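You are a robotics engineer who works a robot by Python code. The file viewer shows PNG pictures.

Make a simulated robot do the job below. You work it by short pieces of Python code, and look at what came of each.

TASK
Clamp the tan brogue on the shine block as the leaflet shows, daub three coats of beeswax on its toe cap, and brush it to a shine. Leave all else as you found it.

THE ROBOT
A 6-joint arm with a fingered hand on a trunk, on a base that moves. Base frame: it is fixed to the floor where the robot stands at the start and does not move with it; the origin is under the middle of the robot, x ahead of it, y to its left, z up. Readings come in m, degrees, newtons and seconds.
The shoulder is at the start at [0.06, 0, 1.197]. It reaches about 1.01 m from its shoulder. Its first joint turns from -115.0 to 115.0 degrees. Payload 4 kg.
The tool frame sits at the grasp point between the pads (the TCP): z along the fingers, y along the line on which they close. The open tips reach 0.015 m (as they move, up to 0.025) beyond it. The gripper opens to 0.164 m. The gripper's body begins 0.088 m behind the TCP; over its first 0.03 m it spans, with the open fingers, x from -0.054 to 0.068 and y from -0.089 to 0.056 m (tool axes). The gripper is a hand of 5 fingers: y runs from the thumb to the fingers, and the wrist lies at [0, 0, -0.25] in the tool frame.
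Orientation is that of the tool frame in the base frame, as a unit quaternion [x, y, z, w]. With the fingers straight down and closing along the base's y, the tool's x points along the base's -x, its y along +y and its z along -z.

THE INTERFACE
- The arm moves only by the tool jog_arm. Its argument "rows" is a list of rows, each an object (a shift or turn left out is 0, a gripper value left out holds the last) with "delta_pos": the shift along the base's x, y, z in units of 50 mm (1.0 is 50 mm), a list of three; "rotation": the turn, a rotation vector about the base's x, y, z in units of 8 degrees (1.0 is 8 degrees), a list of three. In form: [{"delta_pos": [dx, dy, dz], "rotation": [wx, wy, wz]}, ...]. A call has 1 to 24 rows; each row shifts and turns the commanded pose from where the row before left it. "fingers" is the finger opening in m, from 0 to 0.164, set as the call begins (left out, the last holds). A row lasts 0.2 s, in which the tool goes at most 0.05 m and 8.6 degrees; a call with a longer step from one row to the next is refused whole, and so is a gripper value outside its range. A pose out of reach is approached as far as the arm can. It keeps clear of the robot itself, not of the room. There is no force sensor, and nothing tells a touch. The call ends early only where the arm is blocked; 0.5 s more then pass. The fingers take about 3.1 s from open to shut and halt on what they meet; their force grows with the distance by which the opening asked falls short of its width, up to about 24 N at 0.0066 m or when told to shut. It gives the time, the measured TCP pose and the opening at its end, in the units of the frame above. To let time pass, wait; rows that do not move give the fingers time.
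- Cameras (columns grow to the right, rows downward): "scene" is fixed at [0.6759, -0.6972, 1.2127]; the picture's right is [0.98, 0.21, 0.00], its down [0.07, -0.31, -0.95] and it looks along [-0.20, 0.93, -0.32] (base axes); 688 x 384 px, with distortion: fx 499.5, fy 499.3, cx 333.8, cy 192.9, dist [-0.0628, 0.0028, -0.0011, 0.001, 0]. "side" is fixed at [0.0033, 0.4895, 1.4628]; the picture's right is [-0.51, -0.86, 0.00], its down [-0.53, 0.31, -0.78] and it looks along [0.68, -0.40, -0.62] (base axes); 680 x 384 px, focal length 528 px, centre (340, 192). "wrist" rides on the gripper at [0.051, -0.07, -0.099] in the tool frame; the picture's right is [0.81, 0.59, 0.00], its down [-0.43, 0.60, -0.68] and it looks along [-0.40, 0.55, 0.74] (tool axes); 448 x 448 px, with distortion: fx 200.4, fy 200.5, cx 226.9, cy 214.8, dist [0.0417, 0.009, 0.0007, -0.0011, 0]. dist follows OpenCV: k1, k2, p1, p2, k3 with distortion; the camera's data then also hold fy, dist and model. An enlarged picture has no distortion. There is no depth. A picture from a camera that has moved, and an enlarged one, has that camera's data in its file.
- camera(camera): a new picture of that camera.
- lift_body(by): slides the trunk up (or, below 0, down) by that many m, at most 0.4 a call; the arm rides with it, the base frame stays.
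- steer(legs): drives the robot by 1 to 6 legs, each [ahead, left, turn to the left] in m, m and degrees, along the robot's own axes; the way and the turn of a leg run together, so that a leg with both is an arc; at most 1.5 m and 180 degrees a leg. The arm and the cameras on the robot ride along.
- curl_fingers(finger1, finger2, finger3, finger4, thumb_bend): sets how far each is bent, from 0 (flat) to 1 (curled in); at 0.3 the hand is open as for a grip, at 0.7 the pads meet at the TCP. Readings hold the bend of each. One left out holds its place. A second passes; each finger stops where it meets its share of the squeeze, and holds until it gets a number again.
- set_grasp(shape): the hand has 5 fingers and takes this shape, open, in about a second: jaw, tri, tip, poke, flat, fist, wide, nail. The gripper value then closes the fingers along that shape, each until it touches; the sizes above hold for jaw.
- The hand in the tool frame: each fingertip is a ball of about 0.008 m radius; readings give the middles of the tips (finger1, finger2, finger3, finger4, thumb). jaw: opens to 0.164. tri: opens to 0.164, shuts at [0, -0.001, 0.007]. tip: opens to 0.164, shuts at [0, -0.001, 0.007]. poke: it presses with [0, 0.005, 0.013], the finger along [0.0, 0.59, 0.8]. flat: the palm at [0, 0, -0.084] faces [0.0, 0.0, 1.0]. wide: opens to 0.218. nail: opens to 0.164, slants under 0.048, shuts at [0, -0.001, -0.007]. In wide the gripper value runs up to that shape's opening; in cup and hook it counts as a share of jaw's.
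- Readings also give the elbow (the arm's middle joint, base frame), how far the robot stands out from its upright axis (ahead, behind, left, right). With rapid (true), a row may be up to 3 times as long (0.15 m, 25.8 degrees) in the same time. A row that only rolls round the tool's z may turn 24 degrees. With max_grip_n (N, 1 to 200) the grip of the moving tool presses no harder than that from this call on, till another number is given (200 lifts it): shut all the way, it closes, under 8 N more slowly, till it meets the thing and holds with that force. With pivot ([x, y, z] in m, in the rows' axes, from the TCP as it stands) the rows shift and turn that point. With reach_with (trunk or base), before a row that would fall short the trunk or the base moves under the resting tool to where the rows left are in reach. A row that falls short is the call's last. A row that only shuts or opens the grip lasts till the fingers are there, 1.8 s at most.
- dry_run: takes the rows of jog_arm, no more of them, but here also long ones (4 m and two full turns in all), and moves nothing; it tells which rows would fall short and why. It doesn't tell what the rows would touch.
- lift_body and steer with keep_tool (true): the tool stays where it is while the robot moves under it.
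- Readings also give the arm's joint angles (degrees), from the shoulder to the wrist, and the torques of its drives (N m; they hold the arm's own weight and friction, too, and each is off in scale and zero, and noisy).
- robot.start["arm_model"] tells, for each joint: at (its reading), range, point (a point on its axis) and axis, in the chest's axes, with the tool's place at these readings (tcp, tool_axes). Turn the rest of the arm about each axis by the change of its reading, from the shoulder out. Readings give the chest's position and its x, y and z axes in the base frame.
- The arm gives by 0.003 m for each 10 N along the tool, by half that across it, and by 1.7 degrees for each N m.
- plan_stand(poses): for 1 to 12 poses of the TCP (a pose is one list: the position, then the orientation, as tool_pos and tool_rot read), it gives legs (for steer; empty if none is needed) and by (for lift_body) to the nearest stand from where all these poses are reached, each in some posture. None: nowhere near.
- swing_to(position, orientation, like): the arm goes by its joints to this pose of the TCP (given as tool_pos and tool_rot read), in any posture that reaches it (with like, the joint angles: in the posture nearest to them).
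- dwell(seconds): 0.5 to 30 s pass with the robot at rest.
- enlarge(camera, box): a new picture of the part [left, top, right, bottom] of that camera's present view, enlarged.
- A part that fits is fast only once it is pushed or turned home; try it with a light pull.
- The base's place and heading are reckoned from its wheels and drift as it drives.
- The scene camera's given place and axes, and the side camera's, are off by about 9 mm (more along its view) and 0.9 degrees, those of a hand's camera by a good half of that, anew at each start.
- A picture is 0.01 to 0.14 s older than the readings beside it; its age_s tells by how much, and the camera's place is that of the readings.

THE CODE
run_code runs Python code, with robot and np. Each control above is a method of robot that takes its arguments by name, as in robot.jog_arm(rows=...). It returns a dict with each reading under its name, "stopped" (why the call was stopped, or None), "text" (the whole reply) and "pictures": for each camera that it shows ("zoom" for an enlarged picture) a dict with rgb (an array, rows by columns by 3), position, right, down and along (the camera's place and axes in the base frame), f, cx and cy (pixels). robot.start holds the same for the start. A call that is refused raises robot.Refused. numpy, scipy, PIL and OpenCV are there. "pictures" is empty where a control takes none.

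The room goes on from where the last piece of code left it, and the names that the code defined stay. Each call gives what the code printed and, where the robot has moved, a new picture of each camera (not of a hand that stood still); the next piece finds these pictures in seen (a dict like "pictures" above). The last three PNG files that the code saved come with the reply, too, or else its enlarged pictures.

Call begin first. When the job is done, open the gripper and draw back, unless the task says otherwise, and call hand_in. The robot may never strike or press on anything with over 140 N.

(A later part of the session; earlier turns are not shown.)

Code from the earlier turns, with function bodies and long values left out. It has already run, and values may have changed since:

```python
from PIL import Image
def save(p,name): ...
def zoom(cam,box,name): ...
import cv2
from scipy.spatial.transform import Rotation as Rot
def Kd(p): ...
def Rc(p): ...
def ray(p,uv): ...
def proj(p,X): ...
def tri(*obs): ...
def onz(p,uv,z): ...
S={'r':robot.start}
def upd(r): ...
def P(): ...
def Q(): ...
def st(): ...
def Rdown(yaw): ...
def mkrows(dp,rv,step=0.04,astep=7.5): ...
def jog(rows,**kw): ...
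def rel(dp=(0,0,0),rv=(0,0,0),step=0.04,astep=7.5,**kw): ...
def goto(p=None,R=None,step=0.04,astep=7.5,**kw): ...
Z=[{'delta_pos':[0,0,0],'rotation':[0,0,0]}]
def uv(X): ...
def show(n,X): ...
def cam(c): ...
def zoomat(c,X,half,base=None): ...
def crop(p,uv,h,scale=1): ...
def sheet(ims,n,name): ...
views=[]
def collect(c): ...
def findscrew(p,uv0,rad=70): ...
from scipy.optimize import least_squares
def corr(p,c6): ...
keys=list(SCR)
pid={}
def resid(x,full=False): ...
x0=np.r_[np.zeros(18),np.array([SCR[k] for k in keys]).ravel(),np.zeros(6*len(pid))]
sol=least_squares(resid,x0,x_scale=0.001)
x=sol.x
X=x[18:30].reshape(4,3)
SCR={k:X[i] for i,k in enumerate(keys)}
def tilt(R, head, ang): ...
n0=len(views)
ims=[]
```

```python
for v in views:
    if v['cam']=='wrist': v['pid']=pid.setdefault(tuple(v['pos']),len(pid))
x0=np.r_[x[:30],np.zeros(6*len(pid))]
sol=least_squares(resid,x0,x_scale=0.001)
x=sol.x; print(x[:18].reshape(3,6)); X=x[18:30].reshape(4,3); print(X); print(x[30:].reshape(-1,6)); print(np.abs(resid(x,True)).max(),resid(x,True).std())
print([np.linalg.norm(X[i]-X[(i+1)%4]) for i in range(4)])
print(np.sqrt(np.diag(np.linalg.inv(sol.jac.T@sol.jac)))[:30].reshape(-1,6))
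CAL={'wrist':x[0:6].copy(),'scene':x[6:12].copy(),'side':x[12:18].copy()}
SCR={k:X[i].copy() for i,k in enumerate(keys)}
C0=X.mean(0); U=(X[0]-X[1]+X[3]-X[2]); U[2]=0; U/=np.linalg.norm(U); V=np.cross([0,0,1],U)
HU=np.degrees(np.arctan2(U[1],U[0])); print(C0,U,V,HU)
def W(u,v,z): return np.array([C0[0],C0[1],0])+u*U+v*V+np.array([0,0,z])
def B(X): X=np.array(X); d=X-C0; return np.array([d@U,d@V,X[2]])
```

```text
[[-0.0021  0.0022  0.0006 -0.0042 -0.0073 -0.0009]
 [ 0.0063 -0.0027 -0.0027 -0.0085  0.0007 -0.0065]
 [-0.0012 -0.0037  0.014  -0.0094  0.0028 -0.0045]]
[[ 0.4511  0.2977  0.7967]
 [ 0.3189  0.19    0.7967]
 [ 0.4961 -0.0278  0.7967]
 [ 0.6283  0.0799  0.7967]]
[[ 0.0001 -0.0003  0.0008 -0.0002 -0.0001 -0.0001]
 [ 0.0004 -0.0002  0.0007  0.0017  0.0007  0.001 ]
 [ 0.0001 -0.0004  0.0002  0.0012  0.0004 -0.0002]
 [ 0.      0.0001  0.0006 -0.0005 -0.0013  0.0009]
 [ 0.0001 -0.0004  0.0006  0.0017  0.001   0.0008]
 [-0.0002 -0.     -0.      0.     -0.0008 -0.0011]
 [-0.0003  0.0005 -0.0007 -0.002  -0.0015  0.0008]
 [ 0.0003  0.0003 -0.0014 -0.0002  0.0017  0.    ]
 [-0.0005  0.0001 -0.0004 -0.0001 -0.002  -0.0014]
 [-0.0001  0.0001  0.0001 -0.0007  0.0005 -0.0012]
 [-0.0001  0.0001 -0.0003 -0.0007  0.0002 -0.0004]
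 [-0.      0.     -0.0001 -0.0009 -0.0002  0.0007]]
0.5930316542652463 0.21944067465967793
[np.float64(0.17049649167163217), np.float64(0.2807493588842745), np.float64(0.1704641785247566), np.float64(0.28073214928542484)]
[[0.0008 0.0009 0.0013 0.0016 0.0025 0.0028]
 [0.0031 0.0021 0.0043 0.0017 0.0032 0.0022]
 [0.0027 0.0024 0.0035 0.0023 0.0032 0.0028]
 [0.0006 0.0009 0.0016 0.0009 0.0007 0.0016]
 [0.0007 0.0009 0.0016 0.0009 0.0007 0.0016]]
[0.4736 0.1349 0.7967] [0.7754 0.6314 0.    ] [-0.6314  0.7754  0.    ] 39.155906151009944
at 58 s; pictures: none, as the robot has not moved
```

```python
def C(c): return corr(cam(c),CAL[c])
def ZM(c,X,half=None):
    half=half or (37 if c=='wrist' else 57)
    b=C(c); z=zoomat(c,X,half,b)
    return None if z is None else corr(z,CAL[c])
def ZB(c,box): return corr(robot.enlarge(camera=c,box=box)['pictures']['zoom'],CAL[c])
def planeview(p,O,ex,ey,xr,yr,s=4000,grid=0.01,lab=True,marks=()):
    xs=np.arange(xr[0],xr[1],1/s); ys=np.arange(yr[1],yr[0],-1/s)
    G=O+xs[None,:,None]*ex+ys[:,None,None]*ey
    K,d=Kd(p); c=(G-np.array(p['position']))@Rc(p); a=c[...,0]/c[...,2]; b=c[...,1]/c[...,2]
    r2=a*a+b*b; k=1+d[0]*r2+d[1]*r2*r2
    a2=a*k+2*d[2]*a*b+d[3]*(r2+2*a*a); b2=b*k+d[2]*(r2+2*b*b)+2*d[3]*a*b
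    im=cv2.remap(p['rgb'],(a2*K[0,0]+K[0,2]).astype(np.float32),(b2*K[1,1]+K[1,2]).astype(np.float32),cv2.INTER_CUBIC).copy()
    if grid:
        ov=im.copy()
        for g in np.arange(np.ceil(xr[0]/grid),np.floor(xr[1]/grid)+1):
            X_=int(round((g*grid-xr[0])*s)); cv2.line(ov,(X_,0),(X_,im.shape[0]),(255,255,255),1)
        for g in np.arange(np.ceil(yr[0]/grid),np.floor(yr[1]/grid)+1):
            Y_=int(round((yr[1]-g*grid)*s)); cv2.line(ov,(0,Y_),(im.shape[1],Y_),(255,255,255),1)
        im=cv2.addWeighted(im,0.75,ov,0.25,0)
        k_=1 if grid*s>=34 else 2
        for g in np.arange(np.ceil(xr[0]/grid),np.floor(xr[1]/grid)+1):
            if g%k_==0: cv2.putText(im,'%d'%round(g*grid*1000),(int((g*grid-xr[0])*s)-10,10),0,0.33,(0,255,0),1,cv2.LINE_AA)
        for g in np.arange(np.ceil(yr[0]/grid),np.floor(yr[1]/grid)+1):
            if g%k_==0: cv2.putText(im,'%d'%round(g*grid*1000),(0,int((yr[1]-g*grid)*s)+3),0,0.33,(0,255,0),1,cv2.LINE_AA)
    return im
def top(p,z,ur,vr,s=4000,grid=0.01):  # picture right = +u, up = +v
    return planeview(p,W(0,0,z),U,V,ur,vr,s,grid)
def sv(im,n): Image.fromarray(im).save(n)
goto(W(0.02,0,1.0),tilt(Rdown(76),220,20)); st()
w1=ZM('wrist',W(0,0.11,0.8),75); w2=ZM('wrist',W(0,-0.09,0.8),85)
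sv(top(w1,0.812,(-0.08,0.08),(0.05,0.17)),'a.png')
sv(top(w2,0.796,(-0.11,0.11),(-0.17,-0.02),3500),'b.png')
```

```text
t 58.7 pos [0.4883, 0.1472, 1.0007] rot [0.121, 0.977, -0.128, -0.119] w 0.2163 j [-22.2, 30.0, 0.0, 103.0, -6.5, 66.3, -50.0] bend [0.0, 0.0, 0.0, 0.0, 0.0]
at 59 s; pictures: scene, wrist, side, a.png, b.png
```

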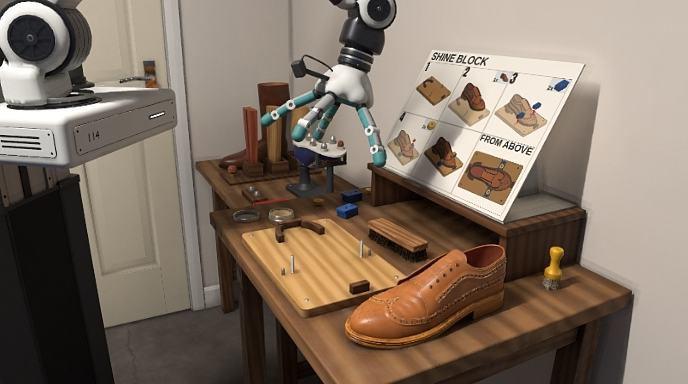

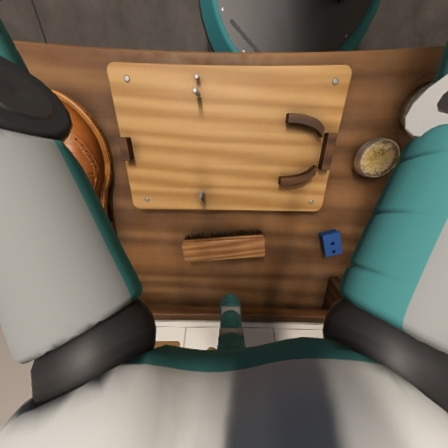

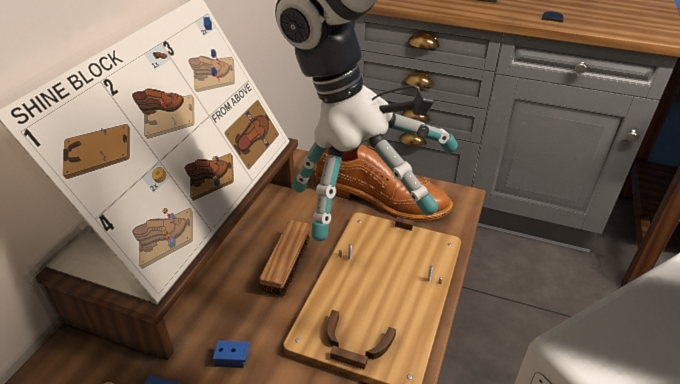

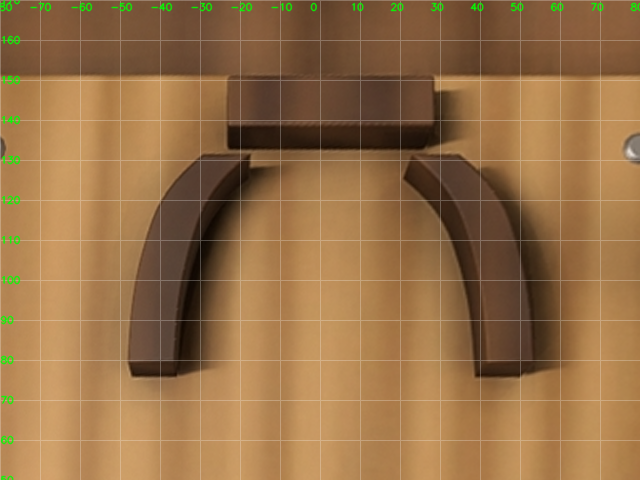

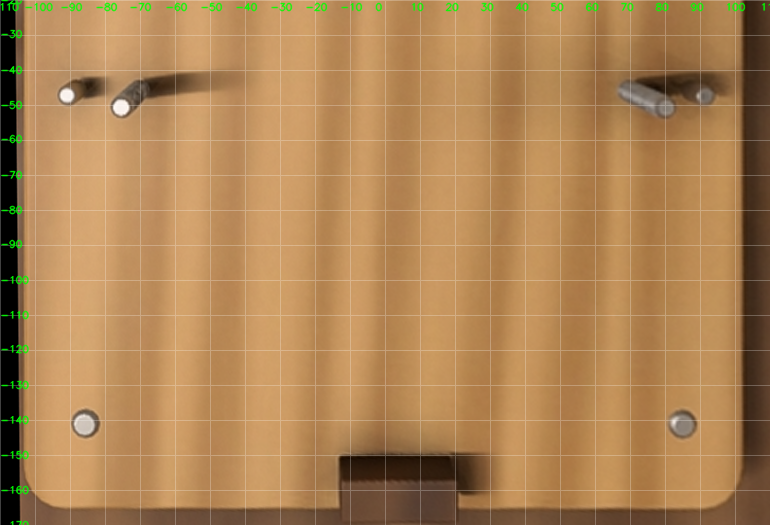

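```python
goto(W(0.02,0,1.06),tilt(Rdown(76),220,15))
goto(W(0.07,-0.245,1.06),tilt(Rdown(76),220,15)); st()
wS=ZM('wrist',W(0.07,-0.245,0.82),110)
ZT=0.778
sv(top(wS,ZT+0.016,(-0.11,0.25),(-0.33,-0.16),2600),'a.png')
scS=ZM('scene',W(0.07,-0.245,0.83),95); sdS=ZM('side',W(0.07,-0.245,0.83),85)
save(scS,'b.png'); save(sdS,'c.png')
```

```text
t 61.6 pos [0.6817, -0.0096, 1.0584] rot [0.121, 0.984, -0.095, -0.089] w 0.2163 j [-2.6, 45.8, 0.0, 66.0, -9.2, 80.4, -70.9] bend [0.0, 0.0, 0.0, 0.0, 0.0]
at 62 s; pictures: scene, wrist, side, a.png, b.png, c.png
```

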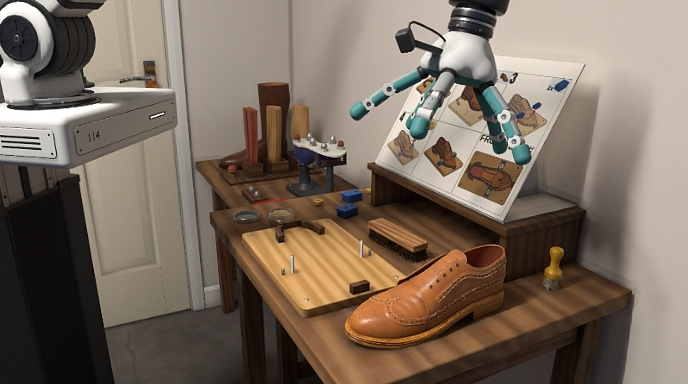

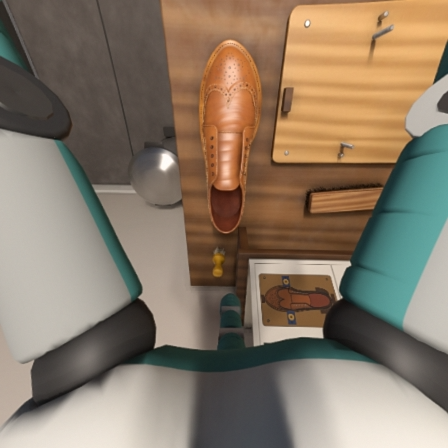

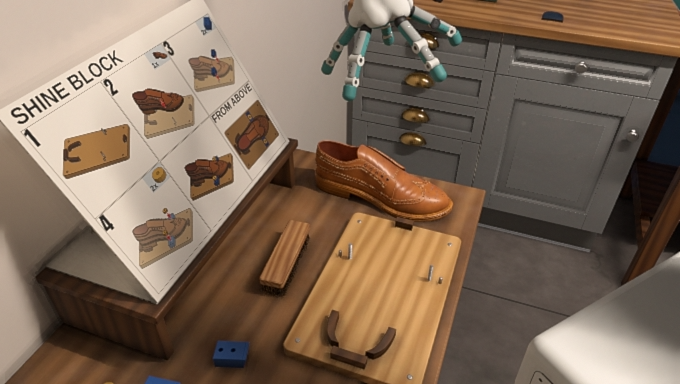

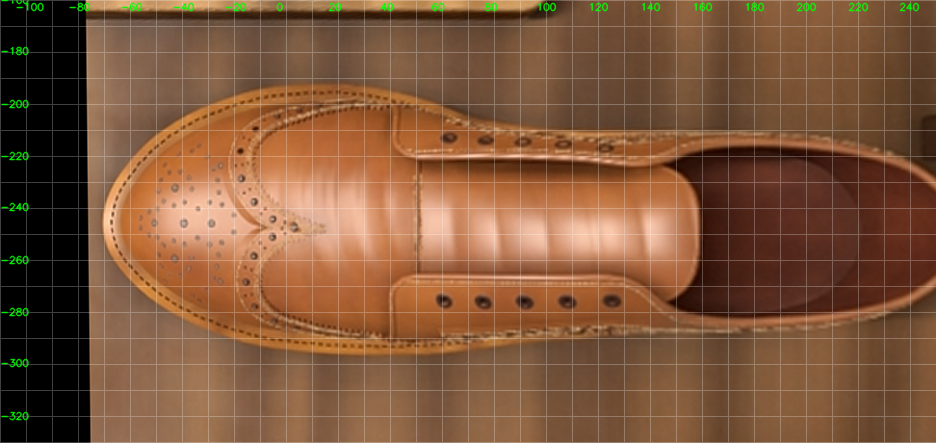

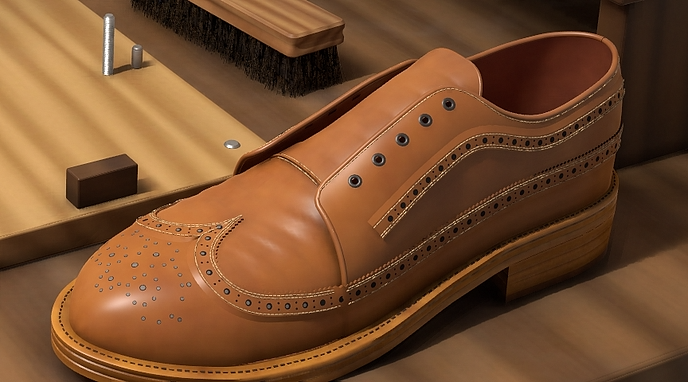

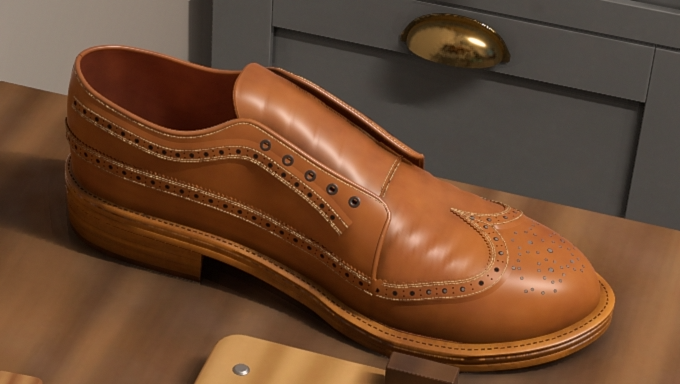

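```python
def toppix(p,z,ur,vr,s,px):
    return proj(p,W(ur[0]+px[0]/s,vr[1]-px[1]/s,z))[0]
tp=lambda px: toppix(wS,ZT+0.016,(-0.11,0.25),(-0.33,-0.16),2600,px)
EYR=[];EYL=[]
for a,b in zip([(444,301),(483,302),(525,302),(568,302),(612,301)],[(355,181),(379,160),(403,139),(426,120),(449,103)]):
    X_,e=tri((wS,tp(a)),(scS,b)); EYR.append(X_); print('R',B(X_),e)
for a,b in zip([(449,138),(486,140),(523,142),(563,144),(606,148)],[(354,201),(332,188),(310,175),(288,159),(266,145)]):
    X_,e=tri((wS,tp(a)),(sdS,b)); EYL.append(X_); print('L',B(X_),e)
for n,obs in [('wing point',[(wS,tp((325,229))),(scS,(243,215)),(sdS,(451,209))]),('tongue top',[(wS,tp((699,228))),(scS,(457,52)),(sdS,(243,70))]),('toe perf',[(wS,tp((184,223))),(scS,(113,271))]),('toe tip',[(wS,tp((103,222))),(sdS,(614,297))]),('seam mid',[(wS,tp((417,220))),(scS,(298,163)),(sdS,(392,171))])]:
    X_,e=tri(*obs); print(n,B(X_),e)
for n,p,px in [('heel front R',scS,(505,305)),('heel front L',sdS,(201,283))]:
    for z in (0.774,0.776,0.778): print(n,B(onz(p,px,z)))
sv(planeview(scS,W(0,-0.25,0),U,np.array([0,0,1.]),(-0.09,0.25),(0.76,0.92),2700),'a.png')
sv(planeview(sdS,W(0,-0.25,0),U,np.array([0,0,1.]),(-0.09,0.25),(0.76,0.92),2700),'b.png')
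print(B(scS['position']),B(sdS['position']))
```

```text
R [ 0.0543 -0.2718  0.8512] [0.0006, 0.0006]
R [ 0.066  -0.2716  0.8579] [0.0006, 0.0006]
R [ 0.0781 -0.2712  0.8644] [0.0007, 0.0007]
R [ 0.0901 -0.2707  0.8702] [0.0006, 0.0006]
R [ 0.1023 -0.27    0.875 ] [0.0006, 0.0006]
L [ 0.0562 -0.2178  0.8482] [0.0004, 0.0004]
L [ 0.0678 -0.2188  0.8521] [0.0004, 0.0004]
L [ 0.0791 -0.2198  0.856 ] [0.0005, 0.0005]
L [ 0.0907 -0.2209  0.8616] [0.0005, 0.0005]
L [ 0.1028 -0.2225  0.8657] [0.0002, 0.0002]
wing point [ 0.0157 -0.2483  0.8328] [0.0009, 0.0009, 0.0002]
tongue top [ 0.1241 -0.2486  0.8859] [0.0011, 0.001, 0.0011]
toe perf [-0.0388 -0.2438  0.8182] [0.0035, 0.0035]
toe tip [-0.0681 -0.2454  0.8044] [0.0, 0.0]
seam mid [ 0.0455 -0.2454  0.849 ] [0.0006, 0.0005, 0.0007]
heel front R [ 0.1357 -0.2821  0.774 ]
heel front R [ 0.1334 -0.2843  0.776 ]
heel front R [ 0.1312 -0.2865  0.778 ]
heel front L [ 0.1331 -0.2191  0.774 ]
heel front L [ 0.1323 -0.2168  0.776 ]
heel front L [ 0.1315 -0.2145  0.778 ]
[-0.3637 -0.7774  1.2161] [-0.135   0.5599  1.457 ]
at 62 s; pictures: a.png, b.png
```

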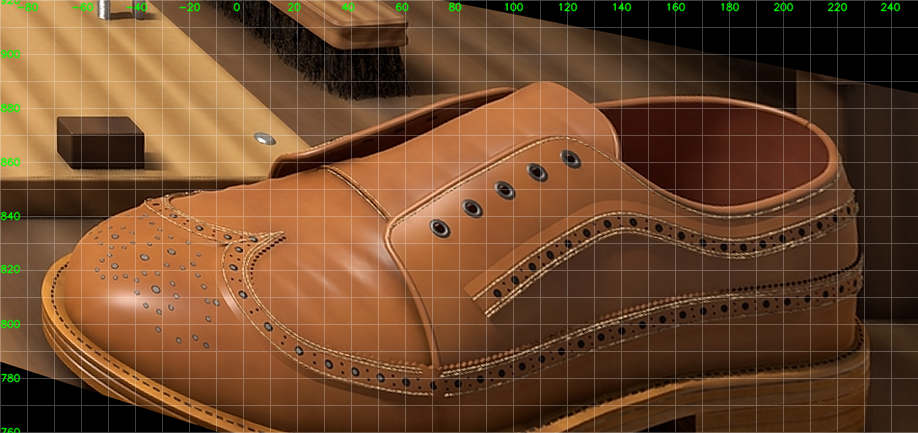

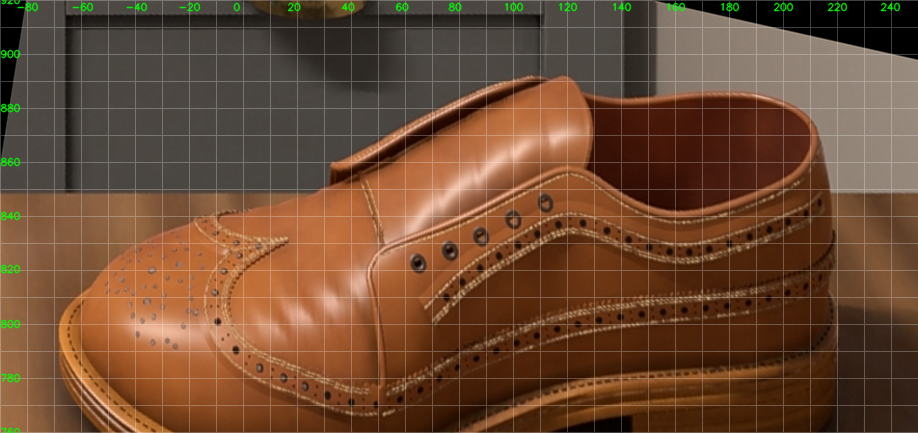

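```python
a=top(scS,0.778,(0.10,0.28),(-0.31,-0.18),2500); b=top(sdS,0.778,(0.10,0.28),(-0.31,-0.18),2500)
c=top(scS,0.804,(0.10,0.28),(-0.31,-0.18),2500); d=top(sdS,0.804,(0.10,0.28),(-0.31,-0.18),2500)
sheet([a,b,c,d],2,'a.png')
ez=np.array([0,0,1.])
ims=[]
for c_ in('scene','side'):
  for u in (-0.079,0.079):
    z=ZM(c_,W(u,-0.0455,0.815)); ims.append(planeview(z,W(0,-0.0455,0),U,ez,(u-0.025,u+0.025),(0.785,0.84),7000,0.005))
sheet(ims,2,'b.png')
scc=C('scene');sdd=C('side')
for n,a,b in [('leaflet bl',(378,163),(157,301)),('leaflet br',(503,222),(290,140)),('leaflet tr',(587,65),(203,-3)),('leaflet tl',(433,50),(0,110))]:
    X_,e=tri((scc,a),(sdd,b)); print(n,B(X_),e)
for n,a,z in [('dauber',(551,288),0.778),('shelf R front',(505,282),0.778),('shelf R back',(578,264),0.778),('shelf L front',(373,206),0.778),('table corner FR',(633,292),0.778)]:
    print(n,B(onz(scc,a,z)))
```

```text
leaflet bl [0.2594 0.2098 0.8914] [0.0012, 0.0012]
leaflet br [ 0.2528 -0.2094  0.8949] [0.001, 0.001]
leaflet tr [ 0.4027 -0.2118  1.1516] [0.0016, 0.0016]
leaflet tl [0.4025 0.2077 1.1548] [0.0008, 0.0008]
dauber [ 0.3251 -0.2709  0.778 ]
shelf R front [ 0.2682 -0.2172  0.778 ]
shelf R back [ 0.4481 -0.2307  0.778 ]
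shelf L front [0.2573 0.2209 0.778 ]
table corner FR [ 0.4432 -0.3491  0.778 ]
at 62 s; pictures: a.png, b.png
```

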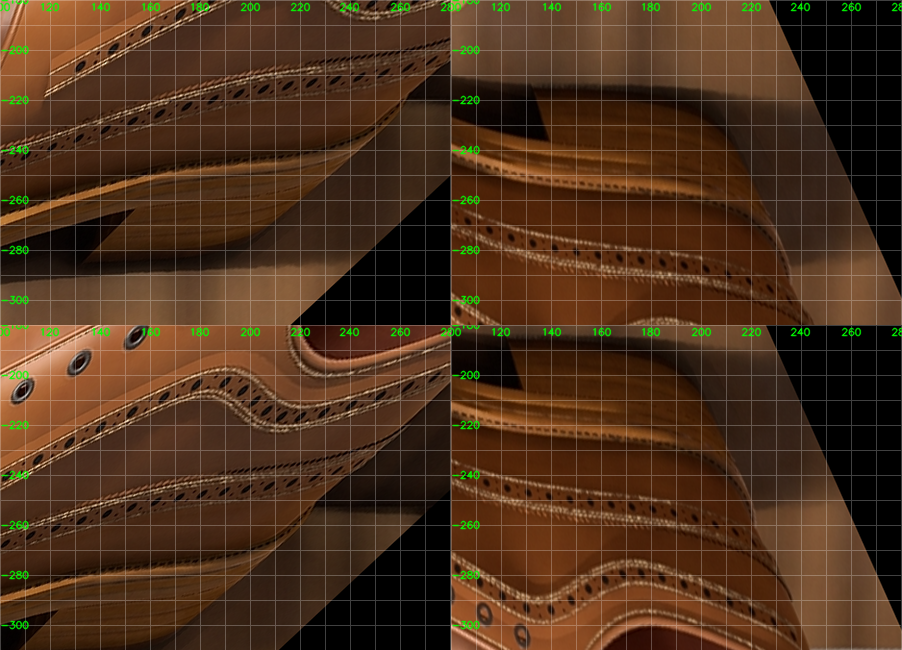

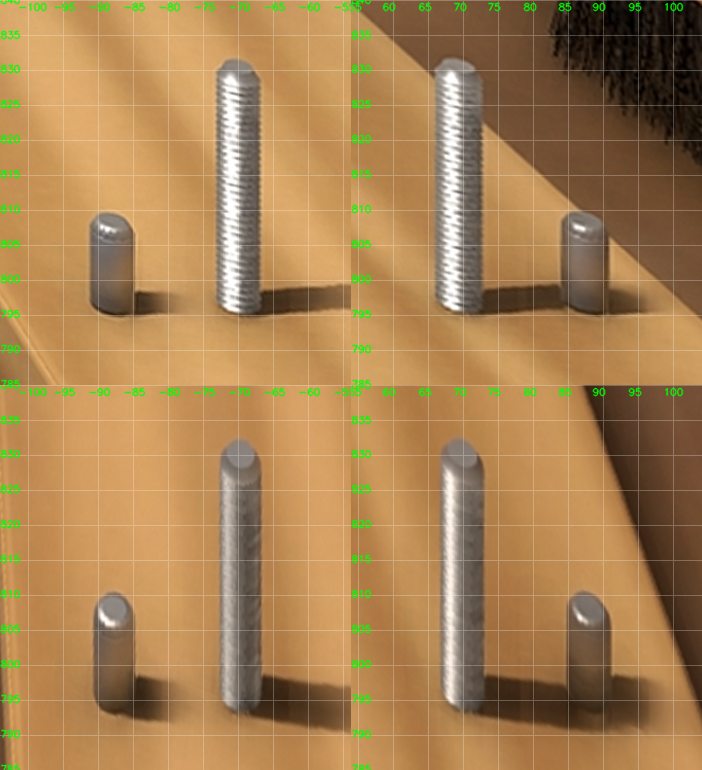

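```python
goto(W(0.07,-0.235,1.03),Rdown(HU))
r=upd(robot.set_grasp(shape='tri'))
goto(W(0.103,-0.230,0.96),Rdown(HU-90)); 
goto(W(0.103,-0.230,0.90),Rdown(HU-90)); st(); print(B(P()))
def tips(): return P()+Q().apply(np.array(S['r']['fingertips']))
print(np.array([B(t) for t in tips()]))
save(ZM('scene',W(0.1,-0.245,0.88),130),'a.png'); save(ZM('side',W(0.1,-0.245,0.88),130),'b.png')
```

```text
t 68.6 pos [0.6987, 0.0212, 0.9007] rot [0.943, 0.334, 0.001, -0.002] w 0.1639 j [-1.8, 51.9, 0.0, 78.3, 0.3, 49.7, 52.6] bend [0.0, 0.3, 0.3, 0.0, 0.23]
[ 0.1027 -0.2303  0.9007]
[[ 0.2153 -0.1947  0.9122]
 [ 0.1557 -0.3033  0.8942]
 [ 0.0494 -0.304   0.8944]
 [-0.0102 -0.1953  0.9112]
 [ 0.1027 -0.1399  0.8939]]
at 69 s; pictures: scene, wrist, side, a.png, b.png
```

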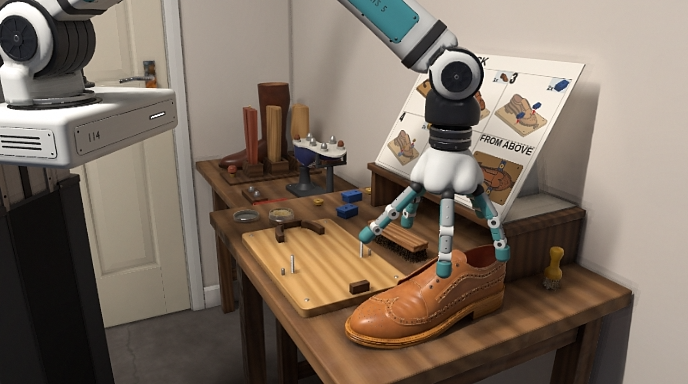

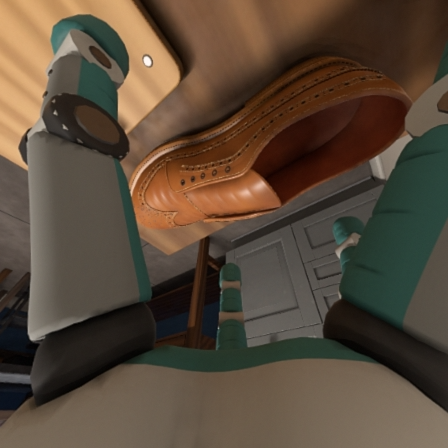

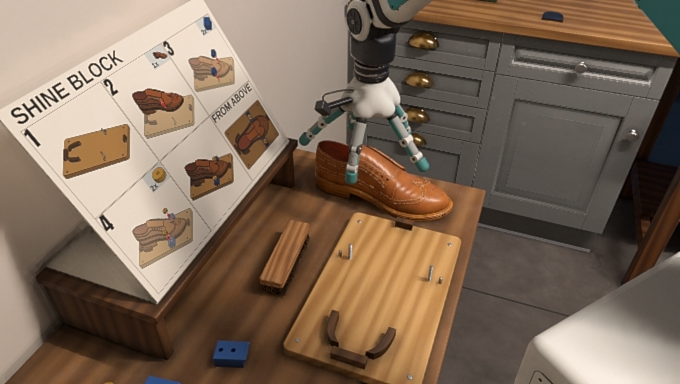

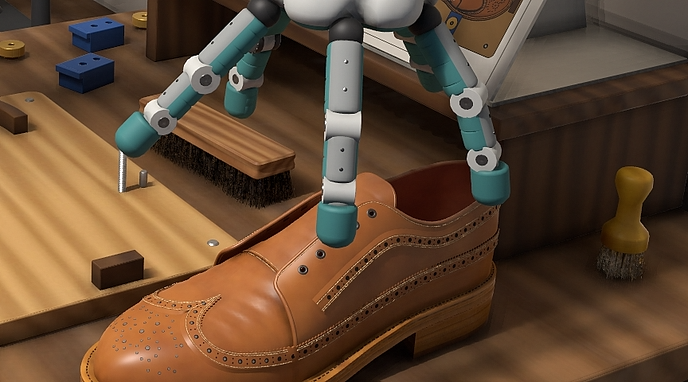

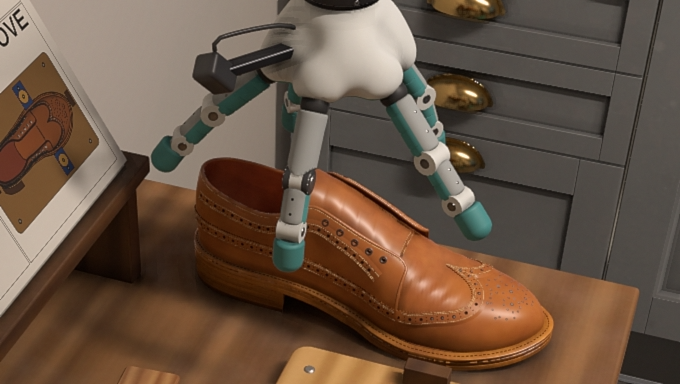

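```python
def ovl(p,pts,rad=None,col=(255,0,0),im=None):
    im=p['rgb'].copy() if im is None else im
    for X_ in np.atleast_2d(pts):
        q=proj(p,X_)[0]; dep=(X_-p['position'])@p['along']
        if dep<=0 or np.abs(q).max()>5000: continue
        if rad: cv2.circle(im,(int(q[0]*8),int(q[1]*8)),int(8*rad*p['f']/dep),col,1,cv2.LINE_AA,3)
        else: cv2.drawMarker(im,(int(round(q[0])),int(round(q[1]))),col,cv2.MARKER_CROSS,9)
    return im
goto(W(0.103,-0.230,0.860),step=0.02)
goto(W(0.103,-0.230,0.827),step=0.01); st(); print(B(P()))
a=ZM('scene',W(0.1,-0.245,0.85),110); b=ZM('side',W(0.1,-0.245,0.85),110)
sv(ovl(a,tips(),0.008),'a.png'); sv(ovl(b,tips(),0.008),'b.png')
```

```text
t 70.7 pos [0.6985, 0.0224, 0.8274] rot [0.943, 0.334, 0.001, -0.001] w 0.1639 j [-1.8, 59.9, 0.0, 75.6, 0.3, 44.4, 52.5] bend [0.0, 0.3, 0.3, 0.0, 0.23]
[ 0.1033 -0.2293  0.8274]
at 71 s; pictures: scene, wrist, side, a.png, b.png
```

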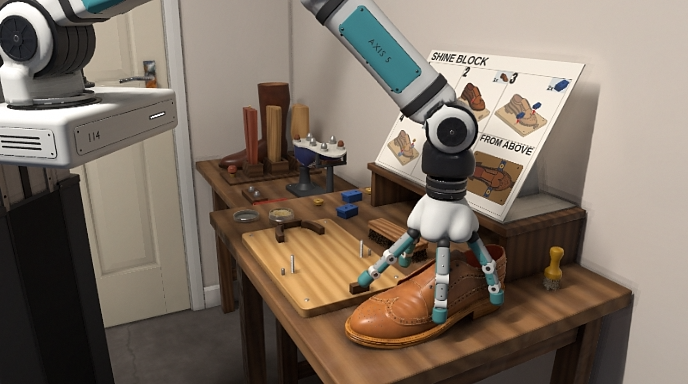

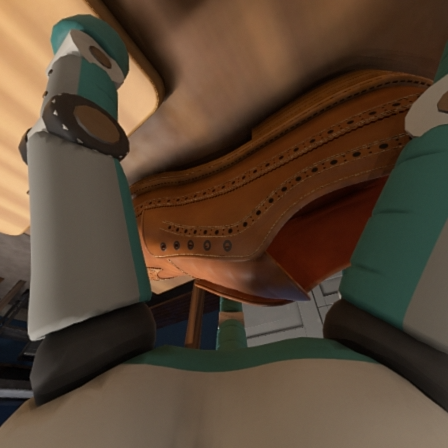

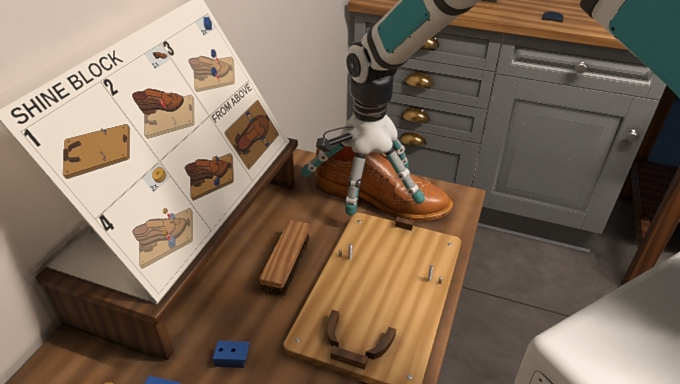

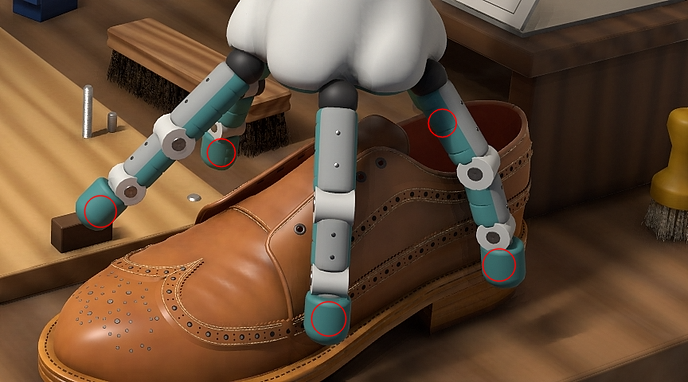

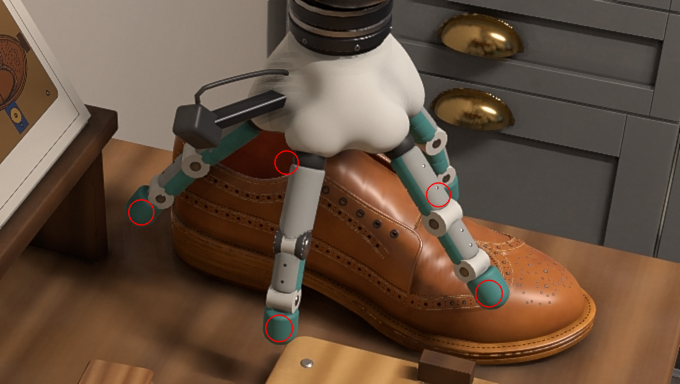

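```python
def look(X,half=110,tp=True):
    a=ZM('scene',X,half); b=ZM('side',X,half)
    if a is not None: sv(ovl(a,tips(),0.008) if tp else a['rgb'],'a.png')
    if b is not None: sv(ovl(b,tips(),0.008) if tp else b['rgb'],'b.png')
    return a,b
def ft(): print('w',S['r']['width'],'bend',S['r']['bend']); print(np.array(S['r']['fingertips']))
jog(Z,fingers=0.0,max_grip_n=6); jog(Z*8); ft()
a,b=look(W(0.1,-0.245,0.85))
```

```text
w 0.102 bend [0.26, 0.44, 0.41, 0.2, 0.48]
[[ 0.0901 -0.0305  0.0052]
 [ 0.035   0.0494  0.007 ]
 [-0.038   0.0565  0.0067]
 [-0.0951 -0.0337  0.0028]
 [ 0.0001 -0.0522  0.0068]]
at 79 s; pictures: scene, wrist, side, a.png, b.png
```

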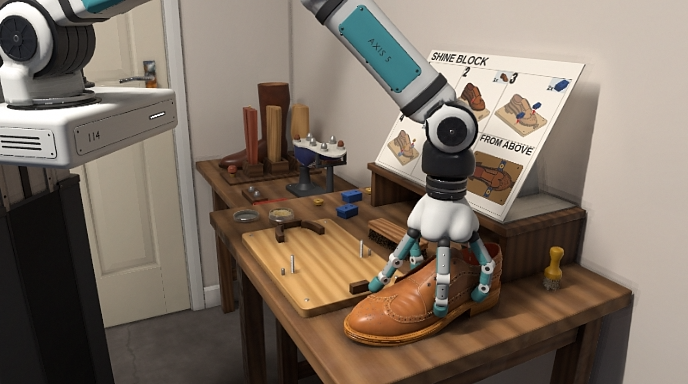

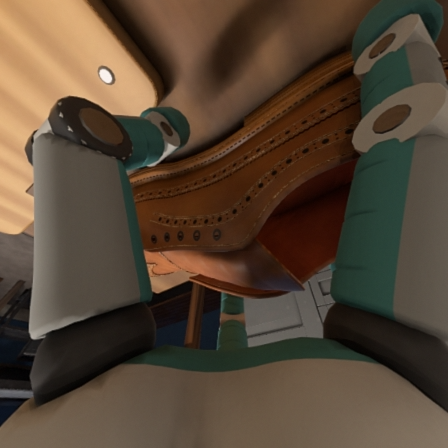

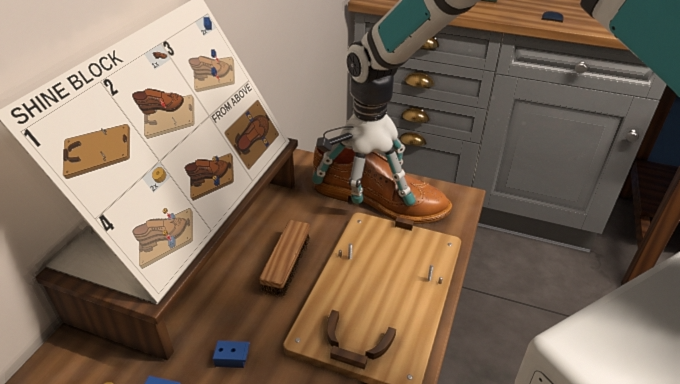

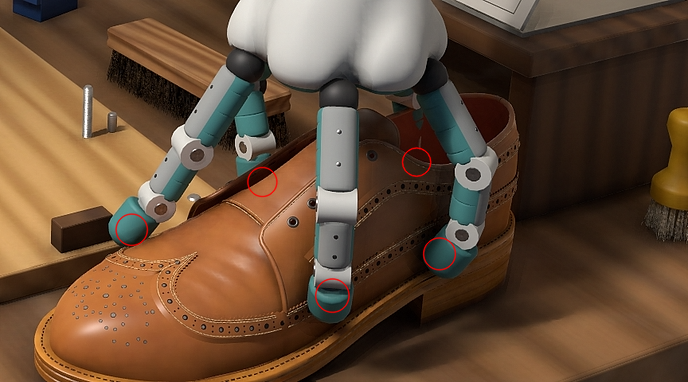

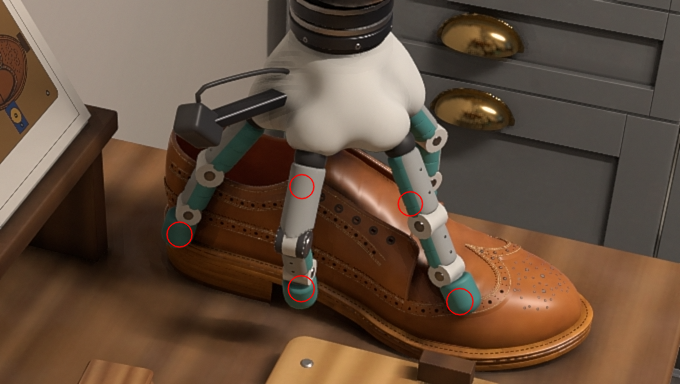

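```python
jog(Z*5); ft()
jog(Z,fingers=0.0,max_grip_n=20); jog(Z*8); ft()
a,b=look(W(0.1,-0.245,0.85))
print(S['r']['text'])
```

```text
w 0.1019 bend [0.26, 0.44, 0.41, 0.2, 0.48]
[[ 0.0901 -0.0305  0.0052]
 [ 0.035   0.0494  0.007 ]
 [-0.038   0.0565  0.0067]
 [-0.0951 -0.0337  0.0028]
 [ 0.0001 -0.0522  0.0068]]
w 0.0776 bend [0.25, 0.49, 0.48, 0.16, 0.54]
[[ 0.0917 -0.0337  0.0043]
 [ 0.0264  0.042   0.0059]
 [-0.0272  0.044   0.0062]
 [-0.101  -0.0364 -0.0021]
 [ 0.0007 -0.0347  0.0029]]
t: 84.7
tool_pos: [0.6981, 0.0202, 0.8281]
tool_rot: [0.942, 0.337, -0.001, 0.001]
width: 0.0776
shape: tri
bend: [0.25, 0.49, 0.48, 0.16, 0.54]
fingertips: [[0.0917, -0.0337, 0.0043], [0.0264, 0.042, 0.0059], [-0.0272, 0.044, 0.0062], [-0.101, -0.0364, -0.0021], [0.0007, -0.0347, 0.0029]]
joint angles: [-1.9, 59.9, 0.0, 75.4, -0.2, 44.6, 52.6]
joint torques: [-1.52, -24.89, 0.69, -5.46, 0.46, 0.53, 0.09]
elbow: [0.388, 0.0107, 1.3369]
joints allow a turn about the tool's z of: [120.0, -220.0]
trunk travel left (down, up): [-0.725, 0.265]
robot x, y, heading: [-0.0009, 0.0013, -0.2]
stands out: [0.782, 0.308, 0.308, 0.308]
chest position: [0.0027, 0.0012, 1.198]
chest axes: [[1.0, 0.0, -0.0023], [0.0, 1.0, -0.0008], [0.0023, 0.0008, 1.0]]
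at 85 s; pictures: scene, wrist, side, a.png, b.png
```

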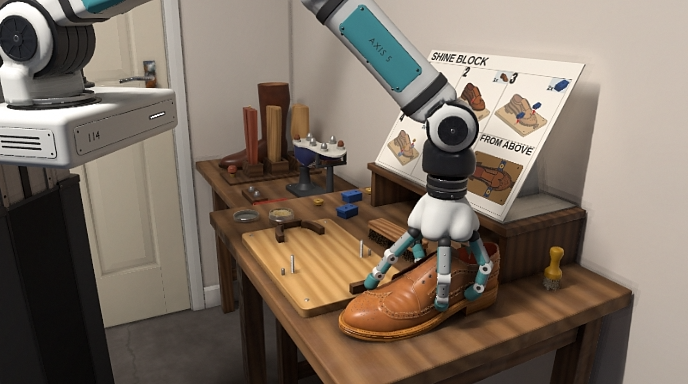

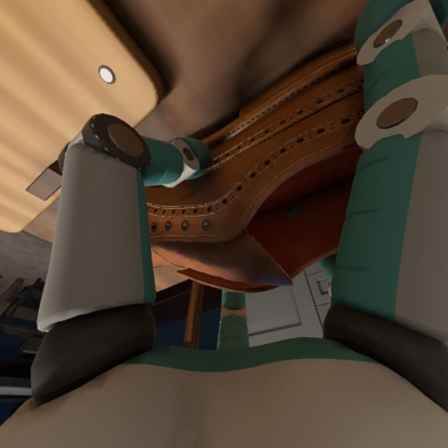

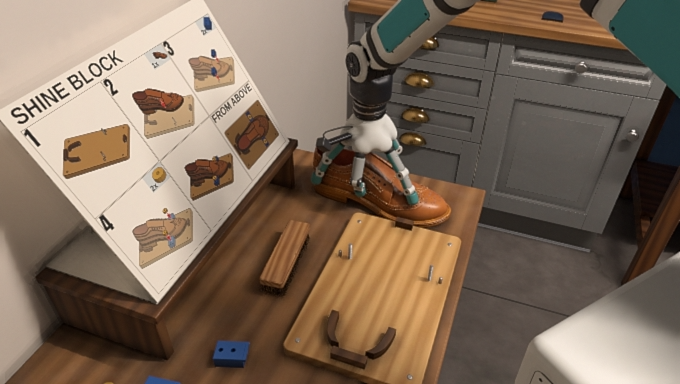

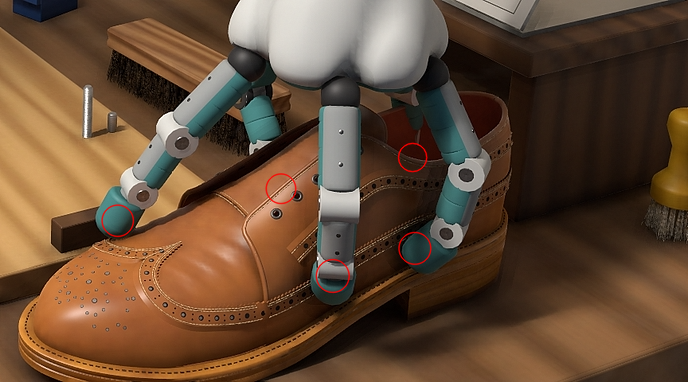

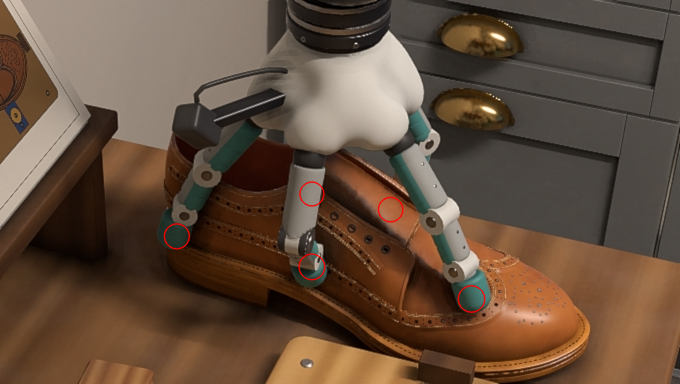

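```python
rel([0,0,0.02],step=0.005); jog(Z*2); st(); ft()
a,b=look(W(0.07,-0.235,0.86),100,False)
```

```text
t 87.0 pos [0.6984, 0.0221, 0.8466] rot [0.942, 0.335, -0.001, -0.002] w 0.0744 j [-1.8, 57.6, 0.0, 76.5, 0.3, 46.0, 52.6] bend [0.25, 0.5, 0.5, 0.18, 0.53]
w 0.0744 bend [0.25, 0.5, 0.5, 0.18, 0.53]
[[ 0.0901 -0.034   0.0041]
 [ 0.0273  0.0404  0.0068]
 [-0.0282  0.0396  0.0071]
 [-0.0988 -0.0325  0.0015]
 [-0.0006 -0.0379  0.0039]]
at 87 s; pictures: scene, wrist, side, a.png, b.png
```

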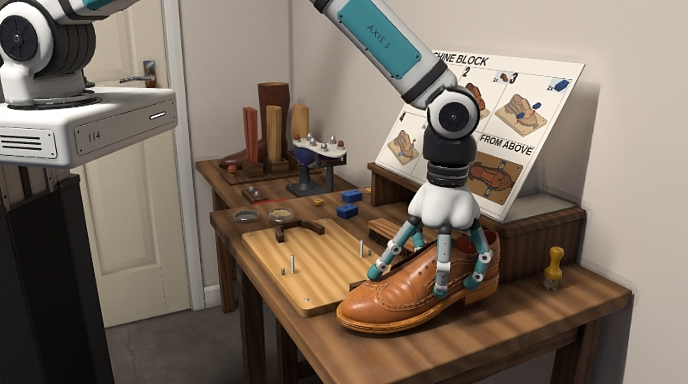

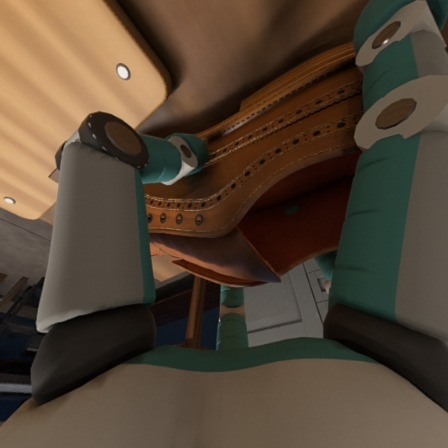

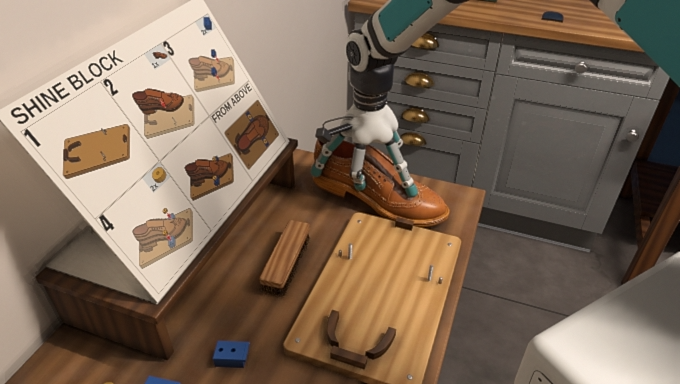

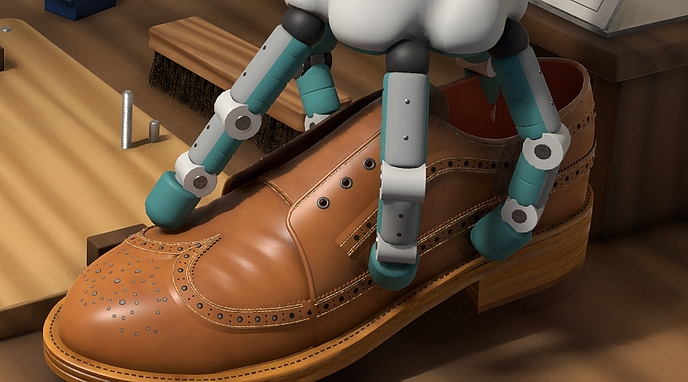

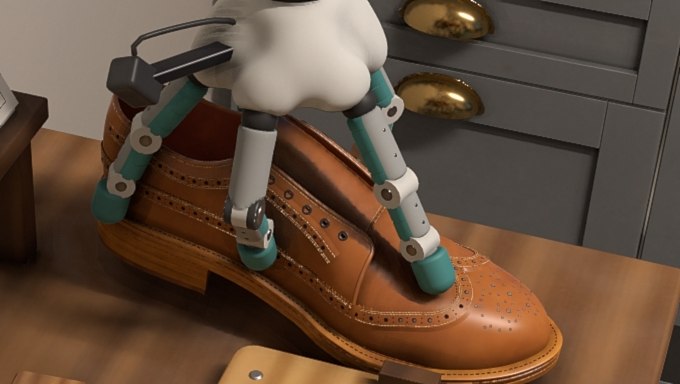

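```python
WING=W(0.0157,-0.2483,0.8328)
SM={'R%d'%i:EYR[i] for i in range(5)}; SM.update({'L%d'%i:EYL[i] for i in range(5)}); SM['wing']=WING
SM['toe']=W(-0.0681,-0.2454,0.8044); SM['hfR']=W(0.1315,-0.2865,0.778); SM['hfL']=W(0.1315,-0.2145,0.778)
SO=W(0.1,-0.25,0.778)
RB=Rot.from_euler('z',HU,degrees=True)
def fitshoe(obs,x0=None):
    def T(x,X): return Rot.from_rotvec(x[3:]).apply(X-SO)+SO+x[:3]
    f=lambda x: np.concatenate([proj(p,T(x,SM[k]))[0]-np.array(px) for p,k,px in obs])
    s=least_squares(f,np.zeros(6) if x0 is None else x0,x_scale=0.01); x=s.x
    print('res',np.round(s.fun,1)); 
    Rr=RB.inv()*Rot.from_rotvec(x[3:])*RB
    print('origin',B(SO+x[:3]),'roll,pitch,yaw',Rr.as_euler('xyz',degrees=True))
    return x,(lambda X:T(x,X))
xs,TS=fitshoe([(a,'R0',(323,202)),(a,'R1',(346,183)),(a,'R2',(369,163)),(a,'wing',(221,236)),(b,'L0',(343,235)),(b,'L1',(324,222)),(b,'L2',(306,209)),(b,'L3',(288,195)),(a,'hfR',(478,315)),(b,'hfL',(204,294))])
for n,X_ in [('ball',W(0.02,-0.245,0.778)),('heelback',W(0.21,-0.25,0.778))]: print(n,B(TS(X_)))
```

```text
res [ 0.3  0.8  0.2  0.1  0.4  0.2 -0.7 -1.5 -0.6  0.6  0.3  0.5  0.4  0.6
  0.6 -1.   1.  -0.5  0.3  0.7]
origin [ 0.1022 -0.2287  0.794 ] roll,pitch,yaw [ 1.3648 -3.5246 -3.7714]
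ball [ 0.0228 -0.2185  0.7892]
heelback [ 0.2117 -0.2359  0.8008]
at 87 s; pictures: none, as the robot has not moved
```

```python
def Hm(R,p): M=np.eye(4); M[:3,:3]=R.as_matrix(); M[:3,3]=p; return M
def Hs(x): R=Rot.from_rotvec(x[3:]); return Hm(R,SO+x[:3]-R.apply(SO))   # initial shoe coords -> now
def ap(H,X): return H[:3,:3]@X+H[:3,3]
def Ht(): return Hm(Q(),P())
G=np.linalg.inv(Ht())@Hs(xs)
def shoetarget(dz,u=0.003,v=0.0895,yaw=90.8):
    R=Rot.from_euler('z',yaw,degrees=True); return Hm(R,W(u,v,0.796+dz)-R.apply(W(0.17,-0.25,0.778)))
def gotoH(H,**kw): return goto(H[:3,3],Rot.from_matrix(H[:3,:3]),**kw)
rel([0,0,0.085],step=0.012); 
H=shoetarget(0.065)@np.linalg.inv(G); print(B(H[:3,3]))
gotoH(H,step=0.012,astep=4); jog(Z*2); st(); ft()
a,b=look(W(0.0,0,0.88),100,False)
```

```text
[0.0034 0.0237 0.9134]
t 95.0 pos [0.4603, 0.153, 0.9142] rot [0.394, 0.918, -0.006, 0.029] w 0.0752 j [-22.5, 25.4, 0.0, 125.3, -6.1, 27.5, -15.7] bend [0.25, 0.5, 0.5, 0.24, 0.53]
w 0.0752 bend [0.25, 0.5, 0.5, 0.24, 0.53]
[[ 0.0909 -0.0334  0.0042]
 [ 0.028   0.0404  0.0068]
 [-0.0286  0.0396  0.0058]
 [-0.0933 -0.0315  0.0025]
 [-0.0006 -0.0379  0.0039]]
at 95 s; pictures: scene, wrist, side, a.png, b.png
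```

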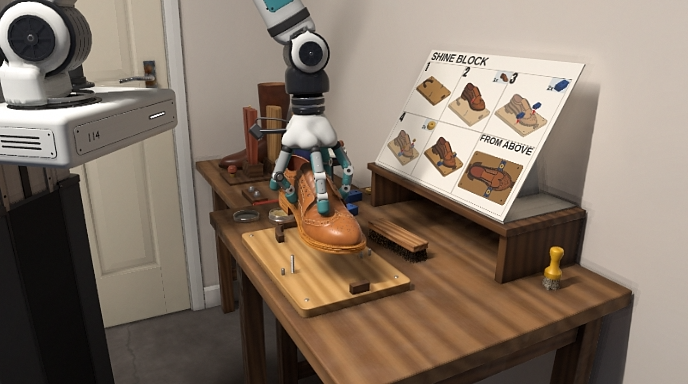

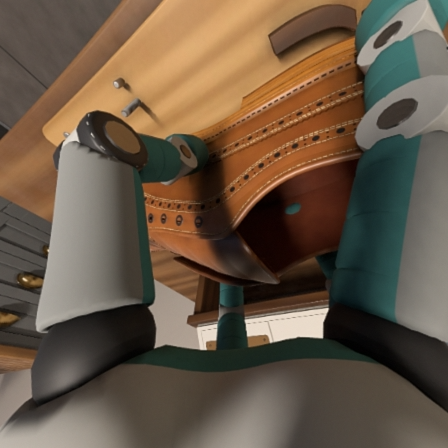

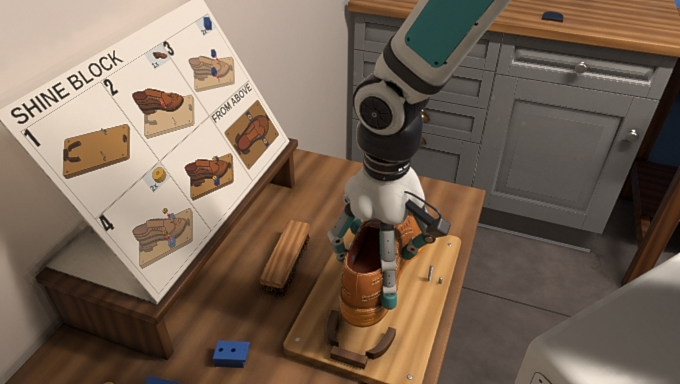

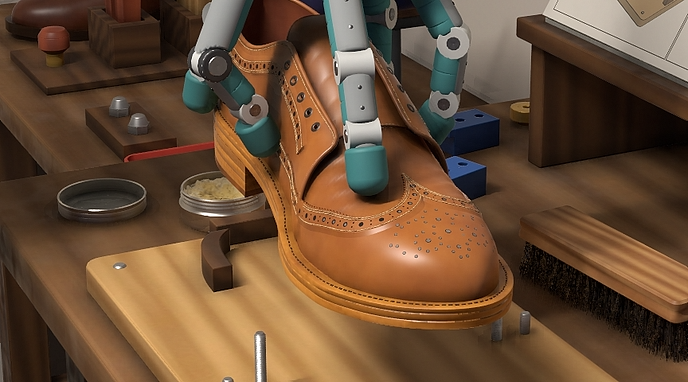

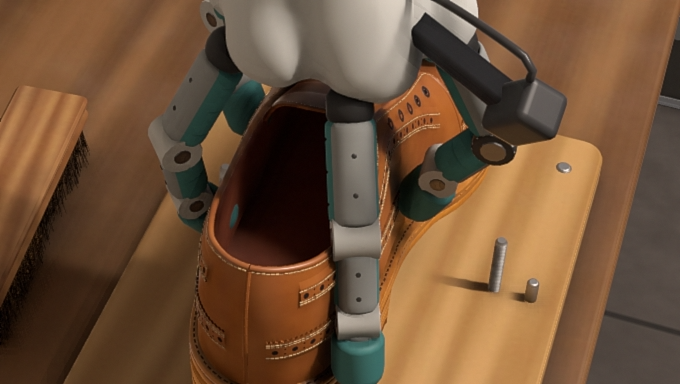

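```python
gotoH(shoetarget(0.022)@np.linalg.inv(G),step=0.008); jog(Z*2); st()
Hn=Ht()@G; mp=np.array([ap(Hn,SM[k]) for k in SM])
a=ZM('scene',W(0,0,0.85),75); b=ZM('side',W(0,0.06,0.83),80); w=ZB('wrist',[130,0,380,250])
sv(ovl(a,mp,col=(0,255,0)),'a.png'); sv(ovl(b,mp,col=(0,255,0)),'b.png'); sv(ovl(w,mp,col=(0,255,0)),'c.png')
for k in SM: print(k,B(ap(Hn,SM[k])),proj(a,ap(Hn,SM[k]))[0].round(),proj(b,ap(Hn,SM[k]))[0].round(),proj(w,ap(Hn,SM[k]))[0].round())
```

```text
t 97.3 pos [0.461, 0.1571, 0.8723] rot [0.391, 0.92, -0.004, 0.031] w 0.0752 j [-22.8, 31.8, 0.0, 124.3, -7.5, 21.8, -14.3] bend [0.25, 0.5, 0.5, 0.24, 0.53]
R0 [ 0.0275 -0.0245  0.8929] [435. 100.] [ 348. -110.] [109. 474.]
R1 [ 0.0271 -0.0128  0.8997] [421.  75.] [ 340. -103.] [129. 482.]
R2 [ 0.0264 -0.0006  0.9063] [406.  51.] [332. -94.] [153. 490.]
R3 [0.0257 0.0113 0.9121] [391.  29.] [324. -84.] [180. 498.]
R4 [0.0248 0.0235 0.9169] [376.   9.] [316. -70.] [213. 503.]
L0 [-0.0265 -0.0235  0.8898] [310. 129.] [489. -66.] [  8. 388.]
L1 [-0.0257 -0.012   0.8938] [299. 109.] [480. -53.] [ 31. 387.]
L2 [-0.025  -0.0006  0.8977] [289.  90.] [470. -41.] [ 56. 386.]
L3 [-0.0241  0.011   0.9034] [280.  67.] [460. -31.] [ 84. 389.]
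L4 [-0.0227  0.0231  0.9076] [271.  48.] [447. -17.] [122. 389.]
wing [ 0.0048 -0.0634  0.8744] [428. 188.] [ 434. -125.] [ 16. 434.]
toe [ 0.0035 -0.1471  0.8457] [532. 346.] [ 488. -201.] [-65. 432.]
hfR [0.0408 0.0533 0.82  ] [379. 194.] [239. 164.] [277. 314.]
hfL [-0.0311  0.0519  0.8199] [228. 225.] [430. 217.] [204. 175.]
at 97 s; pictures: scene, wrist, side, a.png, b.png, c.png
```

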